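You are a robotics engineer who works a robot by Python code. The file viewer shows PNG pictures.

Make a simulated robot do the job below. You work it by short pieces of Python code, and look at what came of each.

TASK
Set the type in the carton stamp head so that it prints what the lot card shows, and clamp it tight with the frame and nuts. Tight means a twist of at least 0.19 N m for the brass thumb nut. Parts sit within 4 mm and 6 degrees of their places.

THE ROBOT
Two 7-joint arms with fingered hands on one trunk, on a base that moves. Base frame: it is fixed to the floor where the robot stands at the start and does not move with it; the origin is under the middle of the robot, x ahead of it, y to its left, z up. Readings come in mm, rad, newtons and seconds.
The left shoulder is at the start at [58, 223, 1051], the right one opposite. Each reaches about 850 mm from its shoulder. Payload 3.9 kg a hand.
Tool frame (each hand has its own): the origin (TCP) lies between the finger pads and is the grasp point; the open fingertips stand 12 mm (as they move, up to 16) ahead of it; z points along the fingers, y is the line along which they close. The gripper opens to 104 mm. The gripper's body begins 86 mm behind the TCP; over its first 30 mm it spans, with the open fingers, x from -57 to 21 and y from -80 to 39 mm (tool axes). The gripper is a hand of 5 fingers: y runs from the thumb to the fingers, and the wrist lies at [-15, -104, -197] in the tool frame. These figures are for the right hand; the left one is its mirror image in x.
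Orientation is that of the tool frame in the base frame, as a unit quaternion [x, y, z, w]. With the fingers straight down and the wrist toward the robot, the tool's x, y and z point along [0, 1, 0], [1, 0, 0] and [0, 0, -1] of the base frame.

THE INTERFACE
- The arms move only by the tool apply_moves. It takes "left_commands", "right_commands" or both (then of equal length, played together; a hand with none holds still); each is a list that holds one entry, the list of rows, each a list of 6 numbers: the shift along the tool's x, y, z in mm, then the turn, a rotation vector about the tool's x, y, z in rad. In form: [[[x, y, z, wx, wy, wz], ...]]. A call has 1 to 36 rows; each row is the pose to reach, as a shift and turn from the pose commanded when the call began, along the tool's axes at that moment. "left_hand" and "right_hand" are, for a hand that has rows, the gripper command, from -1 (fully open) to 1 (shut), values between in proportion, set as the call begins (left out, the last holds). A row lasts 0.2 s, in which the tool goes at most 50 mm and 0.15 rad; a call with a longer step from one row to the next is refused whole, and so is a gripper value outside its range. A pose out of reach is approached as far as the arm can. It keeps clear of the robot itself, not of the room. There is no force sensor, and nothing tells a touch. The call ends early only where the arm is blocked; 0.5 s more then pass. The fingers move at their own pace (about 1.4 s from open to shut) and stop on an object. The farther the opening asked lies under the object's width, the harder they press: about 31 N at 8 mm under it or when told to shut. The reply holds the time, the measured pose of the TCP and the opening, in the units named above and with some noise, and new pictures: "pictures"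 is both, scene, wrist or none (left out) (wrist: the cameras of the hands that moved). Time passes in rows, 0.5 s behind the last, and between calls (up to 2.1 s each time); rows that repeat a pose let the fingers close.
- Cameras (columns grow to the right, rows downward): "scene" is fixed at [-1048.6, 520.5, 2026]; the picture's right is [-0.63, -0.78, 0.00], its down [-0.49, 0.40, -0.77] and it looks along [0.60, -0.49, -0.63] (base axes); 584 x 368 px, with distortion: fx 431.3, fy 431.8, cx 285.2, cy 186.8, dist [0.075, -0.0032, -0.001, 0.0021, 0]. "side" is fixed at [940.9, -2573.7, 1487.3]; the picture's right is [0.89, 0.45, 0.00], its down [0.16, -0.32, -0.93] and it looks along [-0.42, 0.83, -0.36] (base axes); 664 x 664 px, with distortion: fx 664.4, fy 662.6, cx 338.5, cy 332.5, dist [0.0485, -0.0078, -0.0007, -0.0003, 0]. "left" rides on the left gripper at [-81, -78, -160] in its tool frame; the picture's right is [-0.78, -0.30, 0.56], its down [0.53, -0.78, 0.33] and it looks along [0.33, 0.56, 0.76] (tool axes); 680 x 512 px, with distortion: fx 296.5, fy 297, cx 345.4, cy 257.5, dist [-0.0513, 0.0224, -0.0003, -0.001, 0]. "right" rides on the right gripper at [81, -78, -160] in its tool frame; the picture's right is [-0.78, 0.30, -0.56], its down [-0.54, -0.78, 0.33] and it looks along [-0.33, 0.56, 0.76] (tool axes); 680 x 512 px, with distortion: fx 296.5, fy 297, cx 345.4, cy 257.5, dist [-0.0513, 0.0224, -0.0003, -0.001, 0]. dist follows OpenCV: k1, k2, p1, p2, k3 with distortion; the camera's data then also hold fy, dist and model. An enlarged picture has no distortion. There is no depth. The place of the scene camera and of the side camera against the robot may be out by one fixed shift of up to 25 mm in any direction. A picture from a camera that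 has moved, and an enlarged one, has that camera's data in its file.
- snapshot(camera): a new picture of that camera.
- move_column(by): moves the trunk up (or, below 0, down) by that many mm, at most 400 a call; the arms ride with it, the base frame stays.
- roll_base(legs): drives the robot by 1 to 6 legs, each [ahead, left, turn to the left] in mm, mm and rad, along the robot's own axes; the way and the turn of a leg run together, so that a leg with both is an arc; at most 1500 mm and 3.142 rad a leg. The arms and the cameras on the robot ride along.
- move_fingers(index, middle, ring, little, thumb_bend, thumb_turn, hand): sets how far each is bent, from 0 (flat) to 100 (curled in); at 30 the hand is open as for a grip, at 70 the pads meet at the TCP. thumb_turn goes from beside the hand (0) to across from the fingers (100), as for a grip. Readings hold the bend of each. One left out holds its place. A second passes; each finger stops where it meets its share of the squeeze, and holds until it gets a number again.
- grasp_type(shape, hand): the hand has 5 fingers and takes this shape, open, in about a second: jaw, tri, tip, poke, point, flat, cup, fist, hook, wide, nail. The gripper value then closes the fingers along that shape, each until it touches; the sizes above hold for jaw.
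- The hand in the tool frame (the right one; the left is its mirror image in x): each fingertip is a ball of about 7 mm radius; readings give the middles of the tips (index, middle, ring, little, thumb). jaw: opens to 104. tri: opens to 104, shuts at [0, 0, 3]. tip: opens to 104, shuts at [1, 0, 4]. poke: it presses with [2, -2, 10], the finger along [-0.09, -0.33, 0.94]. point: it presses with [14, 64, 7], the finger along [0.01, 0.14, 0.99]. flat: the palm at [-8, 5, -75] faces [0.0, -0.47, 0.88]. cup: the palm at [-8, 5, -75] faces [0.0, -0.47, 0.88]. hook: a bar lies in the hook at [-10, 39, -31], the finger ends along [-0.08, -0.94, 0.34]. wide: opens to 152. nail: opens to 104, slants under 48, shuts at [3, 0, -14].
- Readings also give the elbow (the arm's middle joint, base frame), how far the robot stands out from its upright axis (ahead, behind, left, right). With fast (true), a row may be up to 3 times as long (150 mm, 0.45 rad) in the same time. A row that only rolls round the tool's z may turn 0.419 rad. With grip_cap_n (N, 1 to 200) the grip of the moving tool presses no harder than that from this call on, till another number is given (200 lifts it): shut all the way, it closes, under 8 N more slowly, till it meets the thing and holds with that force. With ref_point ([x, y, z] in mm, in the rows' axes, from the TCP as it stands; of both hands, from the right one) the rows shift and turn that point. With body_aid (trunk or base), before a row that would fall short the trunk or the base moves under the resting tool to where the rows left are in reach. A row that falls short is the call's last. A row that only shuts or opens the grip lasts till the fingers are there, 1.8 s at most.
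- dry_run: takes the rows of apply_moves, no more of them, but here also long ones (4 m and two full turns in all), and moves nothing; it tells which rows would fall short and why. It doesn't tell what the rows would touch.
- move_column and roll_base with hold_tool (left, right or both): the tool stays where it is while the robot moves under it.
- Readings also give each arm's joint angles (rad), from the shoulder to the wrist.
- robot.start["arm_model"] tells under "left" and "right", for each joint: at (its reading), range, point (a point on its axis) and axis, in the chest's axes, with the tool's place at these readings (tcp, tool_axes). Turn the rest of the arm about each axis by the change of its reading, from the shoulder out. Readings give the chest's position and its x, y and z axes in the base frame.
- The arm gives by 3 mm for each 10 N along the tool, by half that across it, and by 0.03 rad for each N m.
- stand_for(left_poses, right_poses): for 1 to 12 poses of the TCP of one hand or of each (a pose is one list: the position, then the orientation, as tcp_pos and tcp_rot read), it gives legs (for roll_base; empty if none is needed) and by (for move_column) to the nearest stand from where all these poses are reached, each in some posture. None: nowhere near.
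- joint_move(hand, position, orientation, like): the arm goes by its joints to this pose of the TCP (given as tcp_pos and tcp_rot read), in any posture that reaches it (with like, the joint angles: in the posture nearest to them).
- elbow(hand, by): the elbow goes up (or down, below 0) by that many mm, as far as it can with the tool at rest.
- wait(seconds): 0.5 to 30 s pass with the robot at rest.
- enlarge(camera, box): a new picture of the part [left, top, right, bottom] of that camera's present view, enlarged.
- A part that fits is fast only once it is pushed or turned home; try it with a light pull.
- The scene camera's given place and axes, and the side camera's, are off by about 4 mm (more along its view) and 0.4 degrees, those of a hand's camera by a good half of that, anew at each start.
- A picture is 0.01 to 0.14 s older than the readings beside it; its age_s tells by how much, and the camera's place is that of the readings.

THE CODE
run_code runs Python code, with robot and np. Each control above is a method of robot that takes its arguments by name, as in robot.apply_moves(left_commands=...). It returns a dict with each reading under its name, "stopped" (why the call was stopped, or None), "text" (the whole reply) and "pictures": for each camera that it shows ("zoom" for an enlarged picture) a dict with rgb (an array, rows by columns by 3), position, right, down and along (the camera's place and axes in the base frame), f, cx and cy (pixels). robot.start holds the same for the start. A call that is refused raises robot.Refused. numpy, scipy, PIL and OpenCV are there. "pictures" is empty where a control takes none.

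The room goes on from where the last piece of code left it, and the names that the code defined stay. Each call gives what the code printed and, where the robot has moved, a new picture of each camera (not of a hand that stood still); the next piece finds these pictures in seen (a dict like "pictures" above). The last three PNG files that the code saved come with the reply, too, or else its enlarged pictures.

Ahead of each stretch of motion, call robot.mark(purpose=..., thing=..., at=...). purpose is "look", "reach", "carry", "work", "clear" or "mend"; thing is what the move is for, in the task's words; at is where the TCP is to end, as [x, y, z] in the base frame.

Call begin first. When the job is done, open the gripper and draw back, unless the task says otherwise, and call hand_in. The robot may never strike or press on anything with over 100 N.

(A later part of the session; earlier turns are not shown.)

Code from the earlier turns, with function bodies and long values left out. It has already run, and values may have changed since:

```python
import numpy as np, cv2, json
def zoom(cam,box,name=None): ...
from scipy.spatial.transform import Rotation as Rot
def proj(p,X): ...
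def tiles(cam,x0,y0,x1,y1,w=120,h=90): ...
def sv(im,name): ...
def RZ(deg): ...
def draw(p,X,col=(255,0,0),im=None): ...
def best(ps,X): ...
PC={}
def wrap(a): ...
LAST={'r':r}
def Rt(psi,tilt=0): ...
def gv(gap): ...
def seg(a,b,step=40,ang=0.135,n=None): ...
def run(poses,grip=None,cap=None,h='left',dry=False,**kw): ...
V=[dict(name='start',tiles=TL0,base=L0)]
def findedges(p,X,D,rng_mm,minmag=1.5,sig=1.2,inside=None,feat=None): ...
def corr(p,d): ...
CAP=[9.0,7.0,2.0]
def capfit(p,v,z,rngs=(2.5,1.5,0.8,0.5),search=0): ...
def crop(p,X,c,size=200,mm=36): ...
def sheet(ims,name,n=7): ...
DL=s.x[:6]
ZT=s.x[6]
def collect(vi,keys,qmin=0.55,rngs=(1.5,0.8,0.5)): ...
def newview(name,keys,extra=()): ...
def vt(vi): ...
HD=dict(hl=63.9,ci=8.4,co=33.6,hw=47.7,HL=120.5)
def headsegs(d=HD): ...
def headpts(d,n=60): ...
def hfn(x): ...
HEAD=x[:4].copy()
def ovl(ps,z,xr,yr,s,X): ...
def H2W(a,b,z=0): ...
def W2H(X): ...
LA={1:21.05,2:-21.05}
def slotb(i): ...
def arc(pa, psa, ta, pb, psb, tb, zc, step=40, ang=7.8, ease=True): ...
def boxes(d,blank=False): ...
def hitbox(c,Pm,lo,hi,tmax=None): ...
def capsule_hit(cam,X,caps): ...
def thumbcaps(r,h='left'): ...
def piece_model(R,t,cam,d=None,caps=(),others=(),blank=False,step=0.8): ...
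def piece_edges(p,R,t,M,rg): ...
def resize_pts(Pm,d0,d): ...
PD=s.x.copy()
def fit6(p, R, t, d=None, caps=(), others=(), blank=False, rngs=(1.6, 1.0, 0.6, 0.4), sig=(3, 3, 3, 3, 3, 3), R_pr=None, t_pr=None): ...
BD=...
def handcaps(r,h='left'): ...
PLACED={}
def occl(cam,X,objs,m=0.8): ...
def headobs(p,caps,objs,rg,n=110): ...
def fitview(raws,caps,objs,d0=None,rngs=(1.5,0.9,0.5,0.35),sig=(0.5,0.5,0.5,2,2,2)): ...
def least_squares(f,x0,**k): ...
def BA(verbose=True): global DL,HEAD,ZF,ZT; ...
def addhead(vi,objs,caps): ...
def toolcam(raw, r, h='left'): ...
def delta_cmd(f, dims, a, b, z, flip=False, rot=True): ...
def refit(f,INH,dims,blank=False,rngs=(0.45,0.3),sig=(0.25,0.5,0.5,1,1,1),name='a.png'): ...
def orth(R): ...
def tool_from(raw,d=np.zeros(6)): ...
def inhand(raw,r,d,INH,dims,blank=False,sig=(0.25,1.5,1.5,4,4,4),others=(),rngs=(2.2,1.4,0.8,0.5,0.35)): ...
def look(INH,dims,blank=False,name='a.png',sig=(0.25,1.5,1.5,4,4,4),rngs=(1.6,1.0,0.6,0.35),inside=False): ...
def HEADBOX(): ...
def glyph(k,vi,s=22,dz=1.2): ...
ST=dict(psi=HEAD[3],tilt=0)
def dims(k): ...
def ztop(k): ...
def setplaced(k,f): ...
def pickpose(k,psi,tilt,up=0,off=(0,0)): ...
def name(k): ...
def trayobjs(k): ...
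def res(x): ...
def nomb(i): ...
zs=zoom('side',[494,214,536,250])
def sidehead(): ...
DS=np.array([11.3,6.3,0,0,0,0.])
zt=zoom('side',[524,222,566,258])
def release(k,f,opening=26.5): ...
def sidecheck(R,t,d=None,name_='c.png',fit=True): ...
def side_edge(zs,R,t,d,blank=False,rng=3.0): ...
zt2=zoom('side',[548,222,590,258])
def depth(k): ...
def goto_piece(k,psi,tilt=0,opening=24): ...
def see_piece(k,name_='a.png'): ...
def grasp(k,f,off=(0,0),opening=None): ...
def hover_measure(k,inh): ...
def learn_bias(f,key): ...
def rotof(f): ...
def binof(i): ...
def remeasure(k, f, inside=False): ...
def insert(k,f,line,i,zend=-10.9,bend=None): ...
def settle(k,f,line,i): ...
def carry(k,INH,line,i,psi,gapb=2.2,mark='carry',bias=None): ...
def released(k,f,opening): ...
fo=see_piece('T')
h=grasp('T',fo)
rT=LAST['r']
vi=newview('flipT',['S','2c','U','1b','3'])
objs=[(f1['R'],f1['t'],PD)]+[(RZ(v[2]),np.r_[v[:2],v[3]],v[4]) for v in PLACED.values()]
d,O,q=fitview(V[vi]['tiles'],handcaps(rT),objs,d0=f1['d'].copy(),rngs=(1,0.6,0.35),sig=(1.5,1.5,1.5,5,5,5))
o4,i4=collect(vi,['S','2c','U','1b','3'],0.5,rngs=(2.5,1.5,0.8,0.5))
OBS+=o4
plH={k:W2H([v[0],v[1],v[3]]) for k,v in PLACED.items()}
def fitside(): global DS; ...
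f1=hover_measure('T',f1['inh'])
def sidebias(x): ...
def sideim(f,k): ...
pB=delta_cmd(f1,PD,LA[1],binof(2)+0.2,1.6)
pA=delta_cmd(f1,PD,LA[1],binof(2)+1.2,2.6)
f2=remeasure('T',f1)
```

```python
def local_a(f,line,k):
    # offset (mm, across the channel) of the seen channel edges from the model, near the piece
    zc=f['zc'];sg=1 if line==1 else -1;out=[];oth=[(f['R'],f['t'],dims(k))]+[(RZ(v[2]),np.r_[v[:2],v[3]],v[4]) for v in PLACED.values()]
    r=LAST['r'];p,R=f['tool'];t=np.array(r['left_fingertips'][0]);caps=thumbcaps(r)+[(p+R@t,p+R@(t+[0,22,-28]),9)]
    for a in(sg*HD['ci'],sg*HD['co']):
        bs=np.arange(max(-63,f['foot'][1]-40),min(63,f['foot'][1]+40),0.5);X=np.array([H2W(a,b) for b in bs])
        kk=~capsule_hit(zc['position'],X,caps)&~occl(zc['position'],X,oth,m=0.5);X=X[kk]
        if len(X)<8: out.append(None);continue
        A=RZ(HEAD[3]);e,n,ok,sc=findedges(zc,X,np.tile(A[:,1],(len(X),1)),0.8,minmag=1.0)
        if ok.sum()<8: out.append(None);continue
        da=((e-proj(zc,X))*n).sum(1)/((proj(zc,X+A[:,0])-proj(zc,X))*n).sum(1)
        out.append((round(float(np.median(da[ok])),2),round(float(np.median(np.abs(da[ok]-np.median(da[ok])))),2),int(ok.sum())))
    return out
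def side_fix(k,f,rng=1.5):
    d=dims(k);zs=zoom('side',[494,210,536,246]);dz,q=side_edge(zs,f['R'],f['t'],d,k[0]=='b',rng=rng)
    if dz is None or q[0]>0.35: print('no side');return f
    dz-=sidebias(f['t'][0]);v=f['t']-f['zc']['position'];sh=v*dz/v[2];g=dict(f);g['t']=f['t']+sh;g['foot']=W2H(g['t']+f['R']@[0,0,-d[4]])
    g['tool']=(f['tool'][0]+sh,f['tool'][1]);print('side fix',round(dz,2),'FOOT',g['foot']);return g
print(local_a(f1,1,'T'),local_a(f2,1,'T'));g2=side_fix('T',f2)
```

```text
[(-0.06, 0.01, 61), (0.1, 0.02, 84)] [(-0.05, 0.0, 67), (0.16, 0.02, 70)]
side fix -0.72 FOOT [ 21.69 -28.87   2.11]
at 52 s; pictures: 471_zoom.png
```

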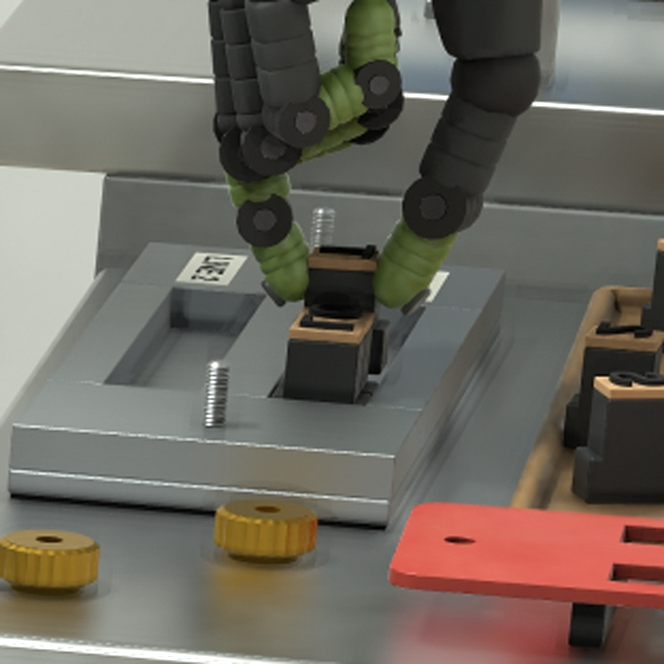

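```python
def insert(k,f,line,i,zend=-10.9,bend=None,da=0.0):
    d=dims(k);a=LA[line]+da;bin_=binof(i);bend=nomb(i) if bend is None else bend;z0=f['foot'][2]
    zs_=([2.4,0.8] if z0>3 else [1.2,0.2])+[-4]
    poses=[delta_cmd(f,d,a,bin_,z) for z in zs_]+[delta_cmd(f,d,a,(bin_+bend)/2,zend+0.7),delta_cmd(f,d,a,bend,zend)]
    run(poses);return remeasure(k,f,True)
B0=-57.25;PITCH=14.02
f3=insert('T',g2,1,2,da=-0.15);sv(np.hstack([f3['im'],sideim(f3,'T')]),'a.png')
```

```text
t 53.3 tcp [384.4 171.6 896.6] err [-0.48 -0.34  3.  ] deg [ 0.04 -0.03 -0.34] gap 11.9 elb [287.3, 376.2, 1183.4]  
view [ 0.12  0.11  0.87 -1.08  0.43  0.23] (486, 0.79) | piece q 0.91 56 inh [-2.2  -1.95 -3.87] FOOT [ 22.26 -27.43 -10.48] rot [ 1.1  -1.39  0.6 ]
side dz (np.float64(-1.0868179105038038), (0.09, 15))
at 53 s; pictures: scene, left, side, a.png
```

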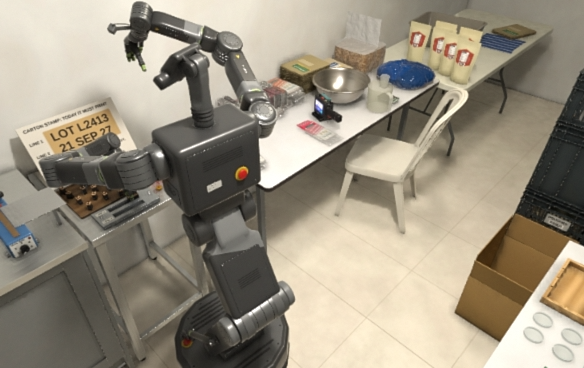

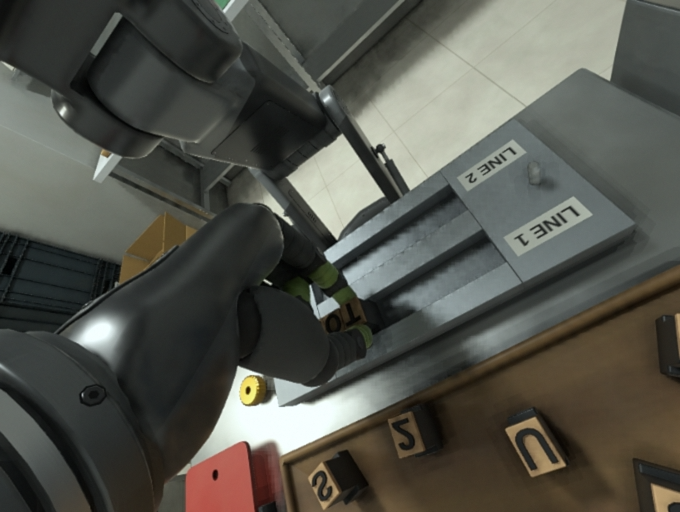

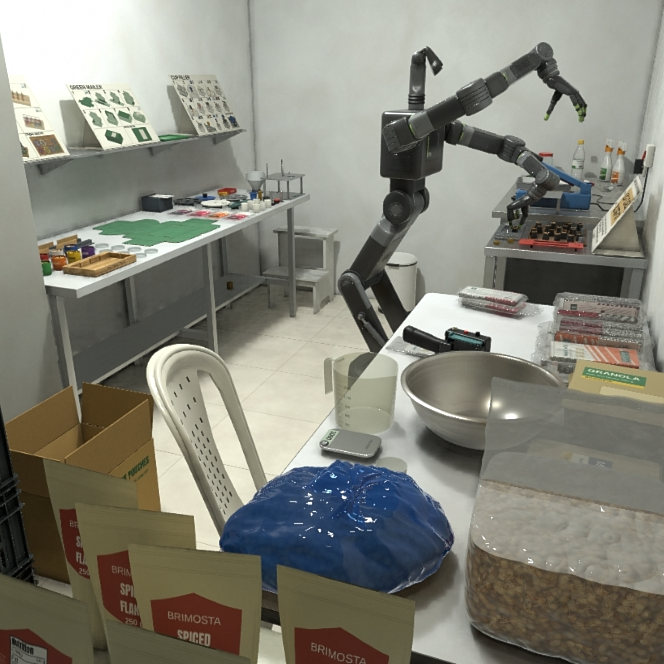

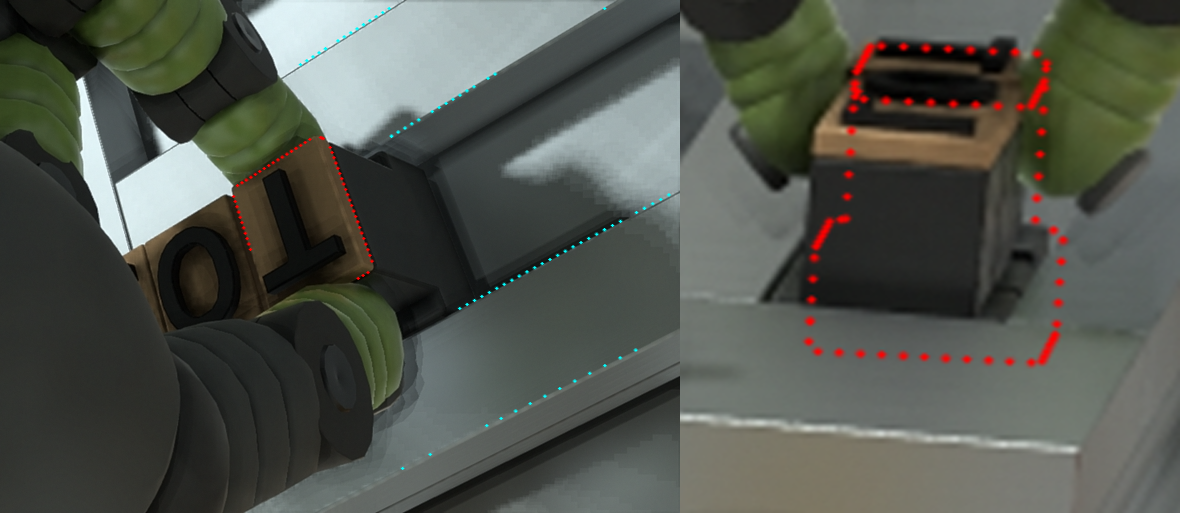

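```python
ORDER=[]
def setplaced(k,f):
    line,i=ST['slot'];b=float(np.clip(f['foot'][1],nomb(i)-0.2,nomb(i)+0.8));w=H2W(LA[line],b,-10.9+dims(k)[4])
    PLACED[k]=[w[0],w[1],HEAD[3],w[2],dims(k)];ST['lastb']=b;ORDER.append(k)
def neighbour(f,k):
    # where the piece before stands, from the hover picture
    j=ORDER[-1];v=PLACED[j];g=fit6(f['zc'],RZ(v[2]),np.r_[v[:2],v[3]],v[4],caps=thumbcaps(LAST['r']),others=[(f['R'],f['t'],dims(k)),HEADBOX()],blank=j[0]=='b',rngs=(1.2,0.7,0.4),sig=(1,1,0.05,0.05,0.05,1.5))
    w=W2H(g['t']);print('neighbour',j,w,'q',round(g['q'],2),g['n'])
    if g['q']>0.6 and g['n']>25: ST['lastb']=w[1];v[:2]=g['t'][:2]
def pad(im): return np.pad(im,((0,513-im.shape[0]),(0,680-im.shape[1]),(0,0)))
def fetch(k,line,i,flip=False,tilt=0,psi=None,off=(0,0),gapb=2.2):
    psi=(wrap(PC[k][2]+180) if flip else PC[k][2]) if psi is None else psi
    goto_piece(k,psi,tilt,opening=None)
    fo=see_piece(k);assert fo['q']>0.55 and np.abs(fo['x'][:2]).max()<2.3,'piece not where expected'
    return fetch2(k,fo,line,i,flip,off,gapb)
def fetch2(k,fo,line,i,flip=False,off=(0,0),gapb=2.2):
    h=grasp(k,fo,off);ST['h']=h;sv(np.hstack([fo['im'],h['im']]),'a.png');assert h['q']>0.5,'grip unclear'
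    carry(k,h['inh'],line,i,HEAD[3]-(180 if flip else 0),gapb=gapb);ST['slot']=(line,i)
    f1=hover_measure(k,h['inh']);learn_bias(f1,1 if flip else 0);print('local',local_a(f1,line,k))
    if i>0 and not flip: neighbour(f1,k)
    ST['f1']=f1;ST['ims']=[fo['im'],h['im'],f1['im'],pad(f1['side'])];sheet(ST['ims'],'a.png',2);return f1
def finish(k,f,line,i):
    ims=list(ST['ims'][2:]);assert f['q']>0.5
    if abs(f['foot'][0]-LA[line])>1.3 or np.abs(rotof(f)).max()>2.0:
        run([delta_cmd(f,dims(k),LA[line],binof(i)+0.2,1.8)]);f=side_fix(k,remeasure(k,f));ims.append(f['im'])
        assert abs(f['foot'][0]-LA[line])<1.0 and f['q']>0.4
    f3=insert(k,f,line,i);ims.append(f3['im']);ST['f3']=f3;sheet(ims,'a.png',2);return f3
ST['slot']=(1,2);ORDER[:]=['L2','O']
w=released('T',f3,24);assert w>22.5
f1=fetch('b2',1,3)
```

```text
t 54.9 tcp [384.4 171.6 896.7] err [-0.48 -0.34  3.1 ] deg [ 0.12 -0.1  -0.34] gap 22.8 elb [287.3, 376.2, 1183.4]  
tips [[-0.2, 20.4, 4.8], [-0.4, -20.2, 3.2]] free width 26.6
left hand would fall short: row 15 (row 15: the arm is stretched; short by 14.0 mm and 4.136 rad; another posture of the arm reaches the last pose; with body_aid the robot looks for a place from which the rows are in reach)
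Traceback (most recent call last):
  File "code58", line 31, in <module>
    f1=fetch('b2',1,3)
  File "code58", line 14, in fetch
    goto_piece(k,psi,tilt,opening=None)
    ~~~~~~~~~~^^^^^^^^^^^^^^^^^^^^^^^^^
  File "code49", line 11, in goto_piece
    if 'short' in t: print(t);raise RuntimeError('reach')
                              ^^^^^^^^^^^^^^^^^^^^^^^^^^^
RuntimeError: reach
at 55 s; pictures: scene, left, side
```

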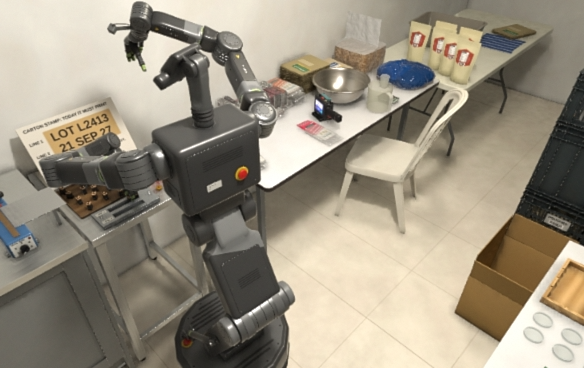

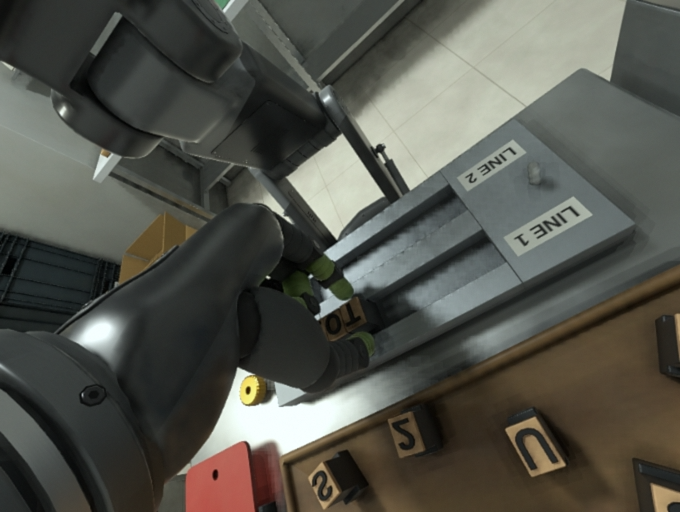

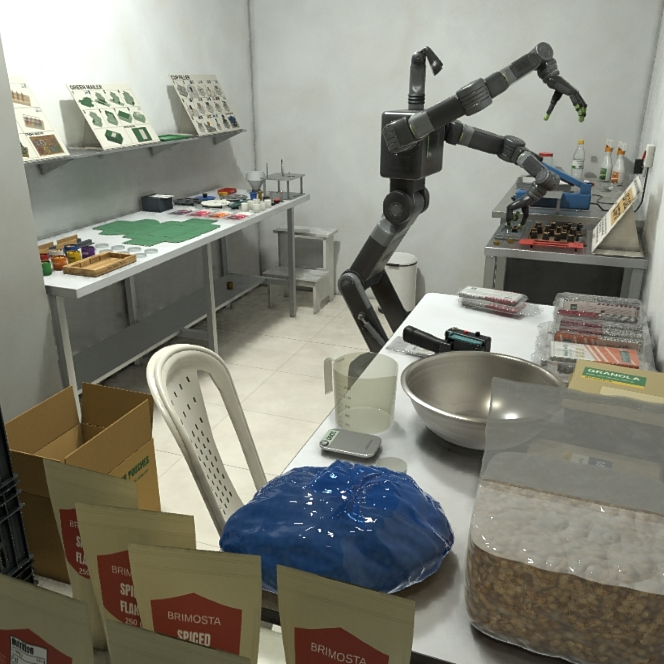

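```python
def rows_to(p0,R0,poses):
    out=[];prev=np.zeros(3)
    for p,R in poses:
        v=Rot.from_matrix(R0.T@R).as_rotvec();n=np.linalg.norm(v)
        if n>1e-9:
            c=[v,v-2*np.pi*v/n,v+2*np.pi*v/n];v=c[int(np.argmin([np.linalg.norm(a-prev) for a in c]))]
        prev=v;out.append([float(a) for a in np.r_[R0.T@(np.array(p)-p0),v]])
    return out
f1=fetch('b2',1,3)
```

```text
t 61.5 tcp [597.2 284.6 919.4] err [0.46 0.28 2.94] deg [-0.09  0.31  0.09] gap 22.8 elb [263.8, 415.9, 1194.3]  
[[-0.2, 20.4, 4.8], [-0.4, -20.2, 3.2]]
see b2 dx [ 0.39  0.01  0.   -0.01  0.    1.48] q 0.62 117
t 62.6 tcp [595.8 282.8 889.7] err [-0.99 -1.03  1.94] deg [-0.22 -0.06  0.07] gap 22.8 elb [267.9, 409.1, 1186.1]  
[[-0.2, 20.4, 4.8], [-0.4, -20.2, 3.2]]
t 64.0 tcp [596.  283.  889.6] err [-0.79 -0.83  1.84] deg [-0.32 -0.01  0.07] gap 11.6 elb [267.9, 409.1, 1186.1]  
[[-1.8, 12.5, 3.8], [0.2, -15.8, 2.9]]
in hand [-0.24 -1.21 -3.52] x [-0.54 -0.19 -2.17 -1.69  2.4  -2.17] q 0.75 lift -0.98
t 66.9 tcp [384.1 192.  906.7] err [-0.92 -0.73  1.51] deg [-0.05  0.34 -0.09] gap 11.7 elb [203.9, 474.3, 1181.8]  
view [-0.77 -0.09  0.94 -0.17 -3.18  0.41] (427, 0.76) | piece q 0.72 47 inh [-1.02 -1.14 -4.28] FOOT [ 20.58 -12.15   4.36] rot [ 0.55  1.06 -0.84]
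side dz 0.008839275044029595 (0.11, 17)
=> q 0.66 inh [-0.86 -0.93 -3.96] FOOT [ 20.68 -11.98   4.05] rot [ 0.54  1.29 -0.89] tips [[-0.4, 12.1, 5.5], [-0.7, -15.1, 2.3]]
bias 0 (array([-2.12, -0.48,  1.99]), array([ 0.14,  0.28, -0.03]))
local [(-0.03, 0.06, 68), None]
neighbour T [ 21.01 -28.82  18.52] q 0.67 84
at 67 s; pictures: scene, left, side, a.png
```

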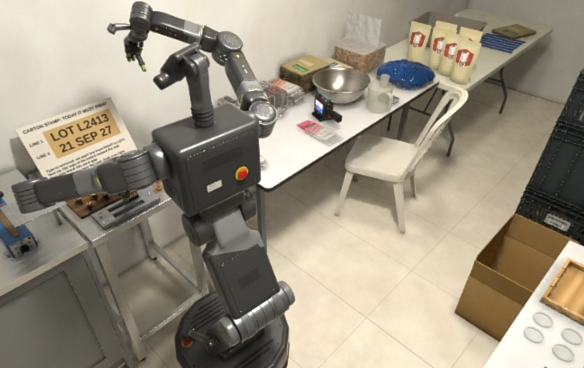

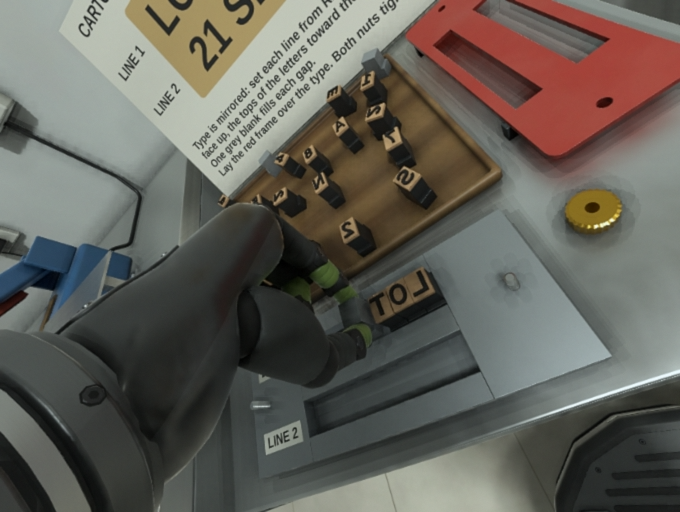

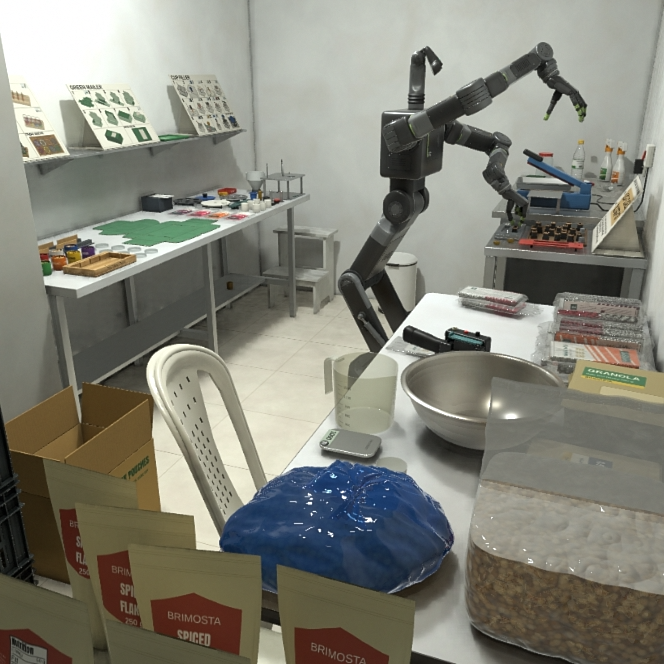

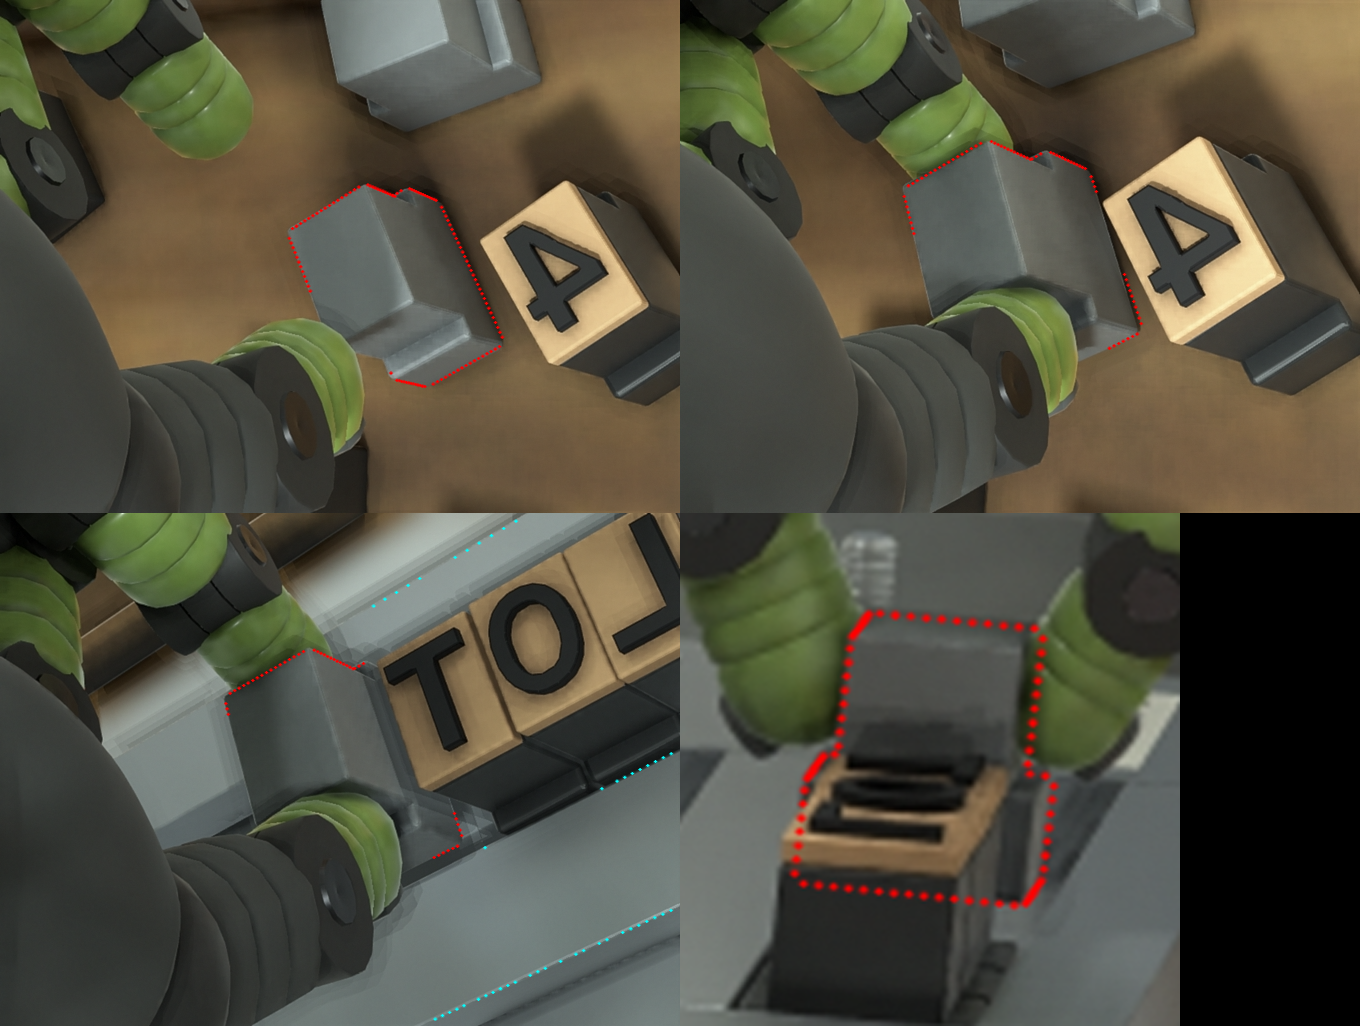

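```python
def bigside(f,k):
    zs=zoom('side',[494,210,536,246]);d=dims(k);zsc=corr(zs,DS);off=[0.3,0,sidebias(f['t'][0])]
    u,v=proj(zsc,f['t']-[0,0,22])[0];S=5;x0,y0=int(u-90),int(v-100)
    im=cv2.resize(zs['rgb'][y0:y0+200,x0:x0+180],None,fx=S,fy=S,interpolation=cv2.INTER_CUBIC);im=(np.clip(im/255.*1.6,0,1)**0.8*255).astype(np.uint8)
    def dots(X,c):
        for a,b in (proj(zsc,X+off)-[x0,y0]+0.5)*S-0.5: cv2.circle(im,(int(round(a)),int(round(b))),2,c,-1)
    dots(piece_model(f['R'],f['t'],zsc['position'],d,blank=k[0]=='b',step=2.0)[0]@f['R'].T+f['t'],(255,0,0))
    line=ST['slot'][0];sg=1 if line==1 else -1
    dots(np.array([H2W(sg*a,b) for a in(HD['ci'],HD['co']) for b in np.arange(-64,64,4)]),(0,255,255))
    return im
sv(bigside(f1,'b2'),'a.png')
z=zoom('left',[330,285,400,345]);zc=corr(z,DL+f1['d']);im=(np.clip(z['rgb']/255.*1.5,0,1)*255).astype(np.uint8)
sv(draw(zc,piece_model(f1['R'],f1['t'],zc['position'],BD,blank=True,step=1.5)[0]@f1['R'].T+f1['t'],im=im),'b.png')
```

```text
at 67 s; pictures: a.png, b.png
```

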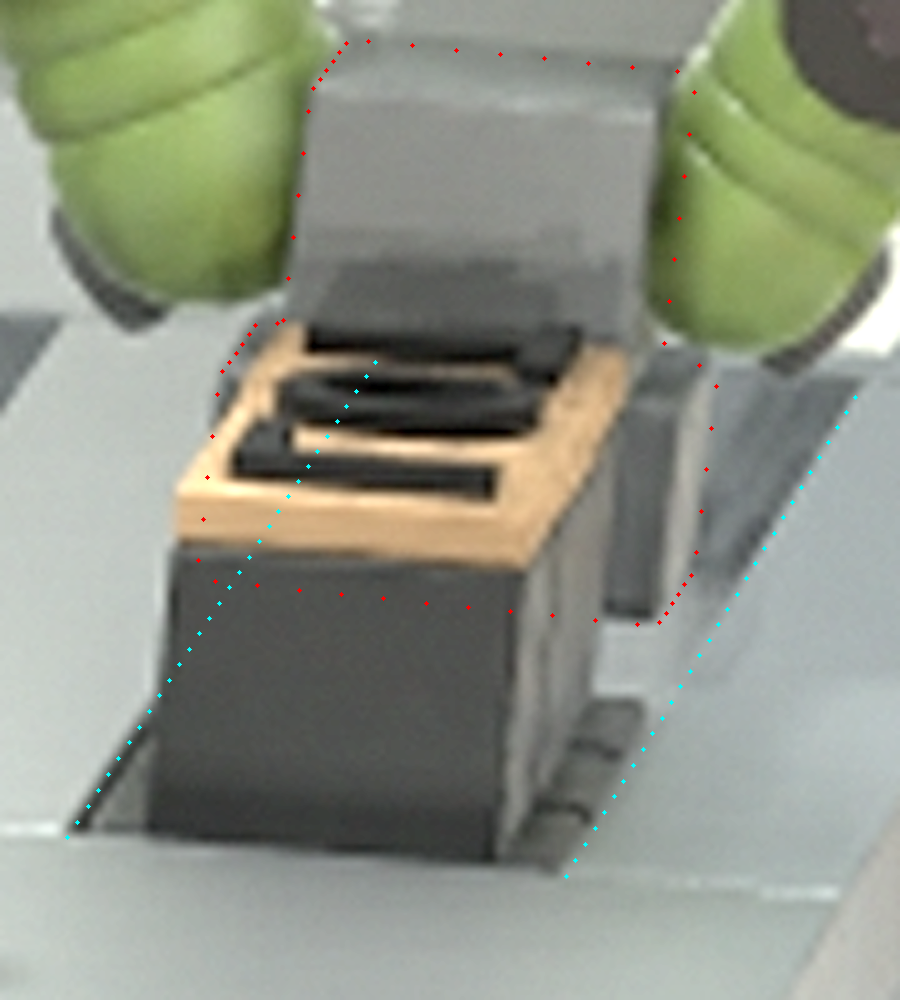

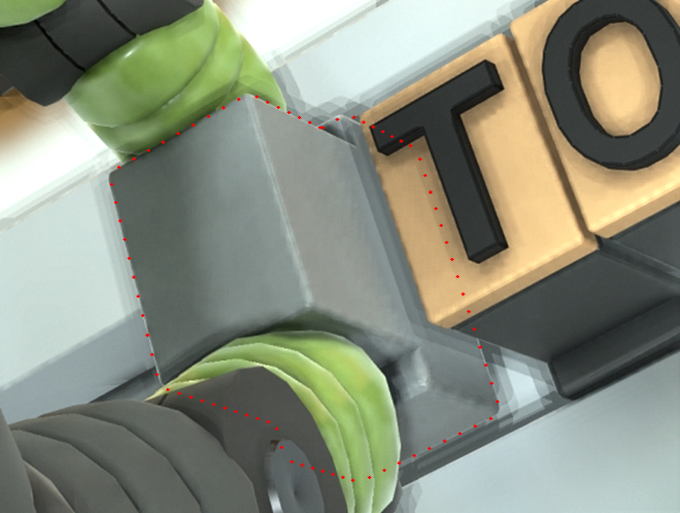

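```python
f3=insert('b2',f1,1,3,da=0.15);sv(np.hstack([f3['im'],cv2.resize(bigside(f3,'b2'),(462,513))]),'a.png')
```

```text
t 68.9 tcp [385.6 188.4 891.7] err [ 0.28 -1.36  1.44] deg [0.11 0.2  0.06] gap 12.1 elb [207.6, 465.3, 1174.2]  
numpy/_core/fromnumeric.py:3860: RuntimeWarning: Mean of empty slice.
  return _methods._mean(a, axis=axis, dtype=dtype,
numpy/_core/_methods.py:144: RuntimeWarning: invalid value encountered in scalar divide
  ret = ret.dtype.type(ret / rcount)
Traceback (most recent call last):
  File "code36", line 13, in inhand
    f=fit6(zc,Rtl@INH[0],pt+Rtl@INH[1],dims,caps=thumbcaps(r),sig=sig,blank=blank,others=others,rngs=rngs)
  File "code30", line 9, in fit6
    R,t=pose(x);M=piece_model(R,t,p['position'],d,caps,others,blank);e,n,ok,sc=piece_edges(p,R,t,M,rg);fs=max(0.08,rg*0.2)
                                                                               ~~~~~~~~~~~^^^^^^^^^^^^
  File "code29", line 37, in piece_edges
    e,n,ok,sc=findedges(p,X,D,rg,minmag=1.0,inside=I)
              ~~~~~~~~~^^^^^^^^^^^^^^^^^^^^^^^^^^^^^^
  File "code21", line 6, in findedges
    sc=p['f']/np.median((X-p['position'])@p['along']); r=max(3,int(rng_mm*sc))
                                                               ~~~^^^^^^^^^^^
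ValueError: cannot convert float NaN to integer
at 69 s; pictures: scene, left, side, 497_zoom.png, 498_zoom.png, 499_zoom.png
```

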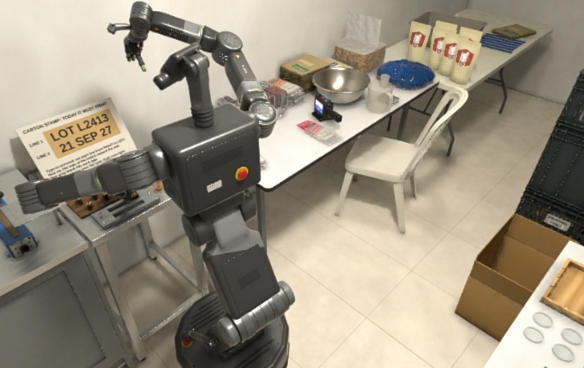

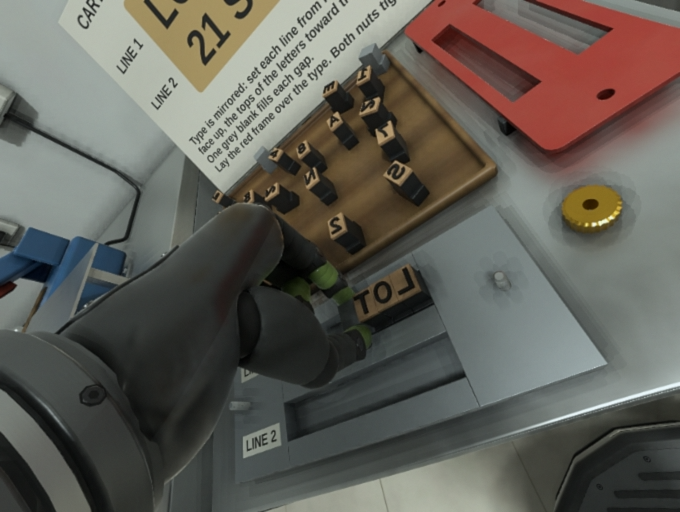

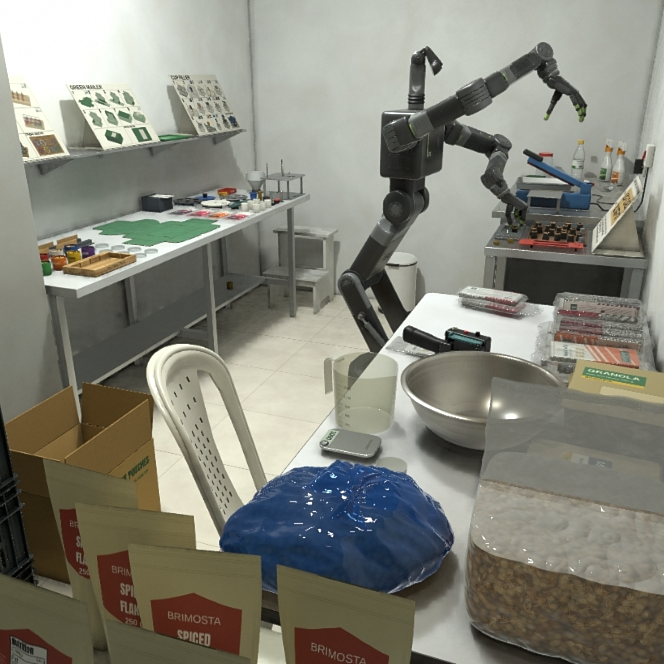

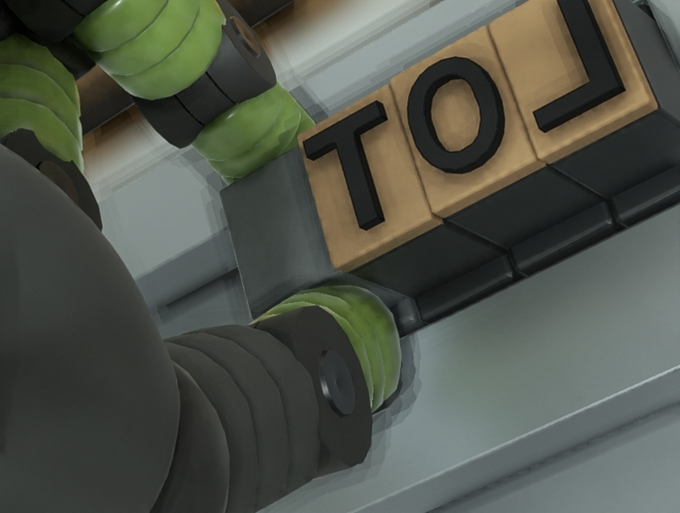

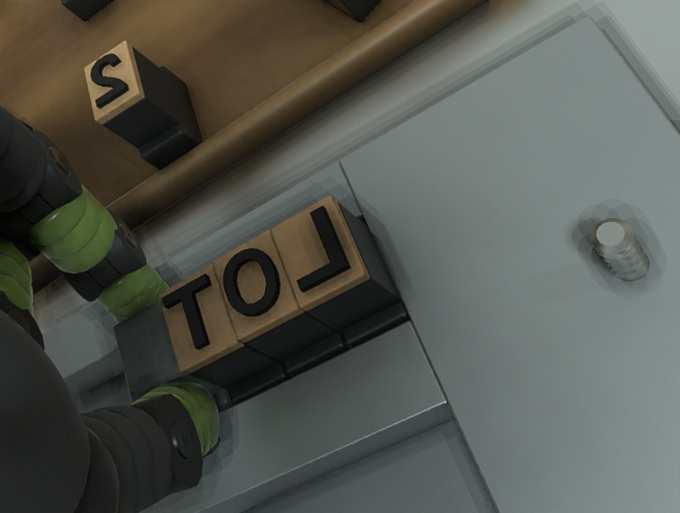

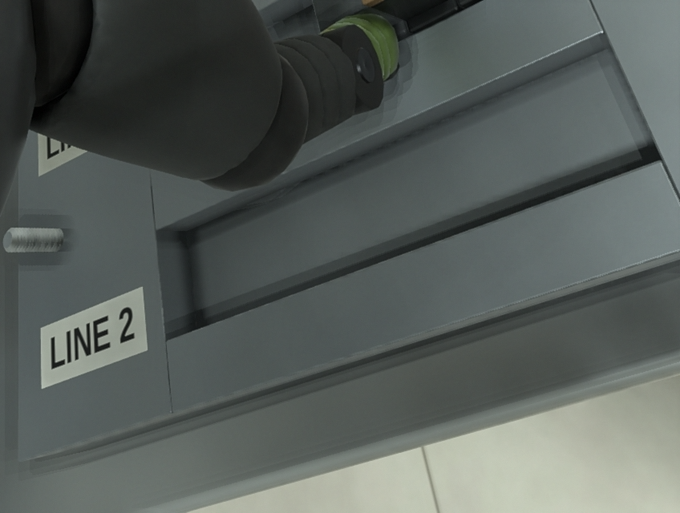

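```python
_pm=piece_model
def piece_model(R,t,cam,d=None,caps=(),others=(),blank=False,step=0.8):
    M=_pm(R,t,cam,d,caps,[o for o in others if o[2][1]<50],blank,step)
    if any(o[2][1]>50 for o in others):
        k=(M[0]@R.T+t)[:,2]>HEAD[2]+1.5;M=[a[k] for a in M]
    return M
f3=remeasure('b2',f1,True);assert f3['foot'][2]<-9.5
w=released('b2',f3,24);assert w>22.5
f1=fetch('L1',1,4,flip=True)
```

```text
view [-0.49 -0.04  0.8  -0.72 -2.17 -0.39] (474, 0.82) | piece q 0.56 16 inh [-0.85 -1.02 -3.35] FOOT [ 21.96 -15.84 -10.94] rot [-0.07 -0.45  0.34]
t 70.5 tcp [385.  188.2 892.7] err [-0.32 -1.56  2.44] deg [0.11 0.2  0.06] gap 28.8 elb [209.9, 465.5, 1173.5]  
tips [[-0.2, 18.9, 3.8], [0.0, -23.3, 2.3]] free width 28.2
t 73.4 tcp [563.  350.9 917.4] err [-2.17  0.27  0.85] deg [-0.06  0.15  0.13] gap 24.7 elb [238.1, 450.2, 1200.8]  
[[-0.2, 18.9, 3.8], [0.6, -19.2, 2.7]]
see L1 dx [-0.35  0.44  0.   -0.01 -0.01  0.36] q 0.62 169
t 74.8 tcp [567.1 349.9 892.6] err [ 0.98 -0.04  1.47] deg [-0.36  0.07  0.1 ] gap 24.7 elb [235.7, 441.8, 1190.9]  
[[-0.2, 18.9, 3.8], [0.6, -19.2, 2.7]]
t 76.2 tcp [567.1 350.  892.7] err [0.98 0.06 1.57] deg [-0.3  -0.08  0.25] gap 14.9 elb [235.7, 441.8, 1190.9]  
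[[-0.2, 15.1, 4.8], [-0.2, -14.0, 2.7]]
in hand [-0.03 -0.96 -5.26] x [-0.01  0.11  0.28  2.06 -0.12 -2.03] q 0.7 lift 1.48
t 83.6 tcp [384.8 203.1 910.2] err [ 1.25 -0.85  2.17] deg [-0.17  0.07 -0.13] gap 14.6 elb [276.7, 399.4, 1198.6]  
view [ 0.1  -0.7   1.64  0.67  0.49 -0.25] (520, 0.74) | piece q 0.6 122 inh [-0.7  -0.81 -5.05] FOOT [22.05  0.8   4.79] rot [-1.87  1.53  1.39]
side dz -0.8772860439561849 (0.04, 20)
=> q 0.67 inh [-0.11 -0.12 -3.8 ] FOOT [21.29  0.21  3.58] rot [-1.74  1.61  1.61] tips [[-0.8, 13.8, 4.5], [-1.0, -13.6, 3.3]]
bias 1 (array([-2.32,  0.33,  2.06]), array([-0.06,  0.11, -0.13]))
local [(-0.04, 0.0, 68), (0.17, 0.02, 67)]
at 84 s; pictures: scene, left, side, a.png
```

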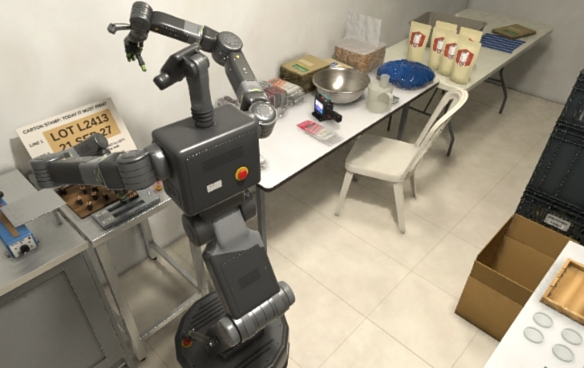

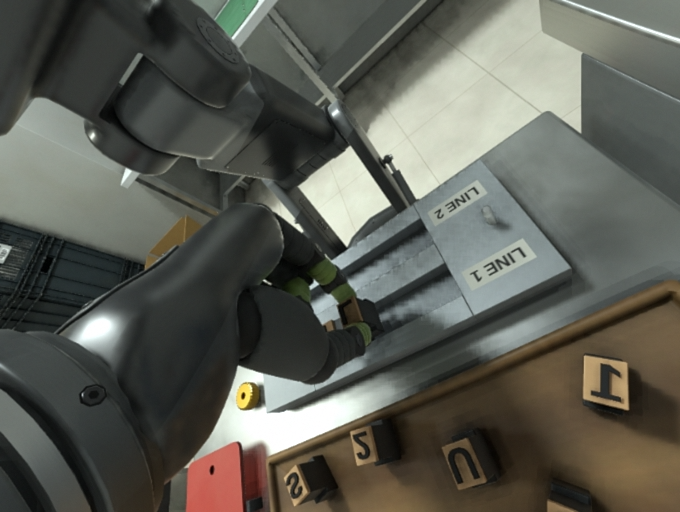

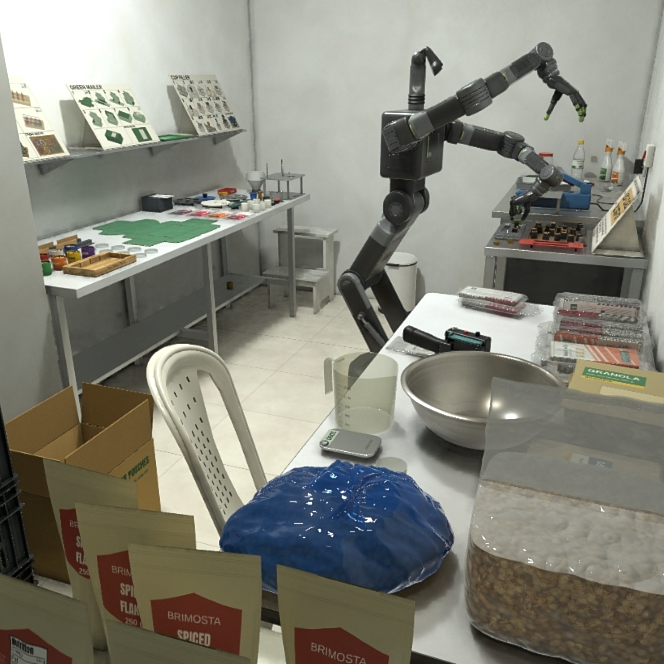

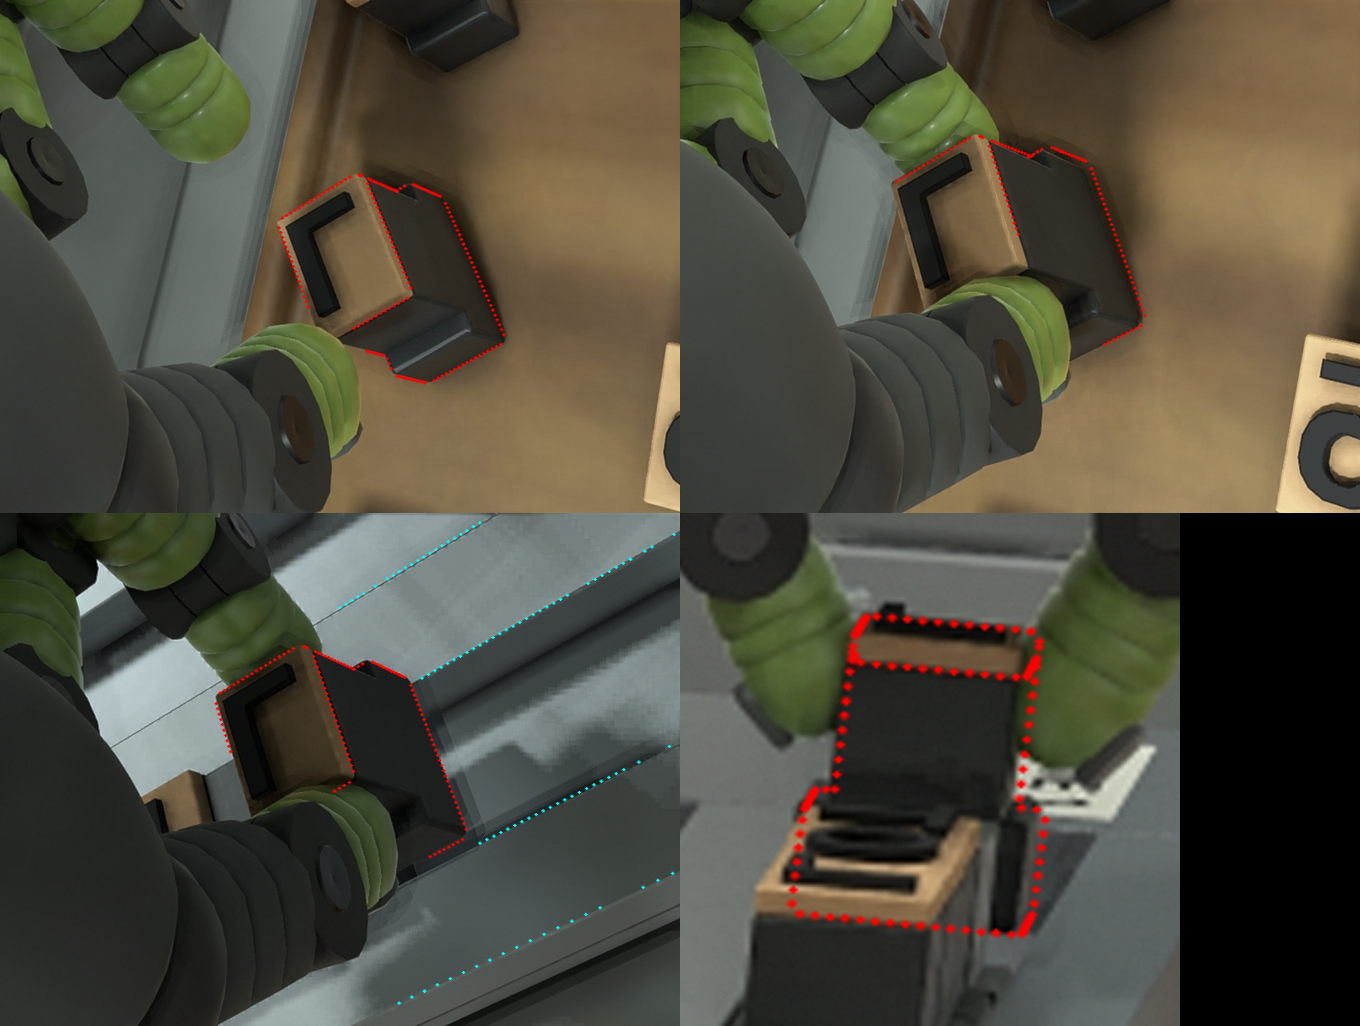

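```python
f3=finish('L1',f1,1,4);sv(np.hstack([f3['im'],cv2.resize(bigside(f3,'L1'),(462,513))]),'a.png')
```

```text
t 84.9 tcp [383.3 200.6 895.5] err [ 0.48 -1.09  1.94] deg [-0.2  -0.02  0.  ] gap 14.7 elb [278.5, 394.3, 1190.1]  
view [-0.3  -0.34  1.35  0.4  -0.38  1.19] (437, 0.73) | piece q 0.77 65 inh [-0.05 -0.07 -3.69] FOOT [ 21.41  -1.62 -10.62] rot [-1.11 -0.63  0.16]
at 85 s; pictures: scene, left, side, a.png
```

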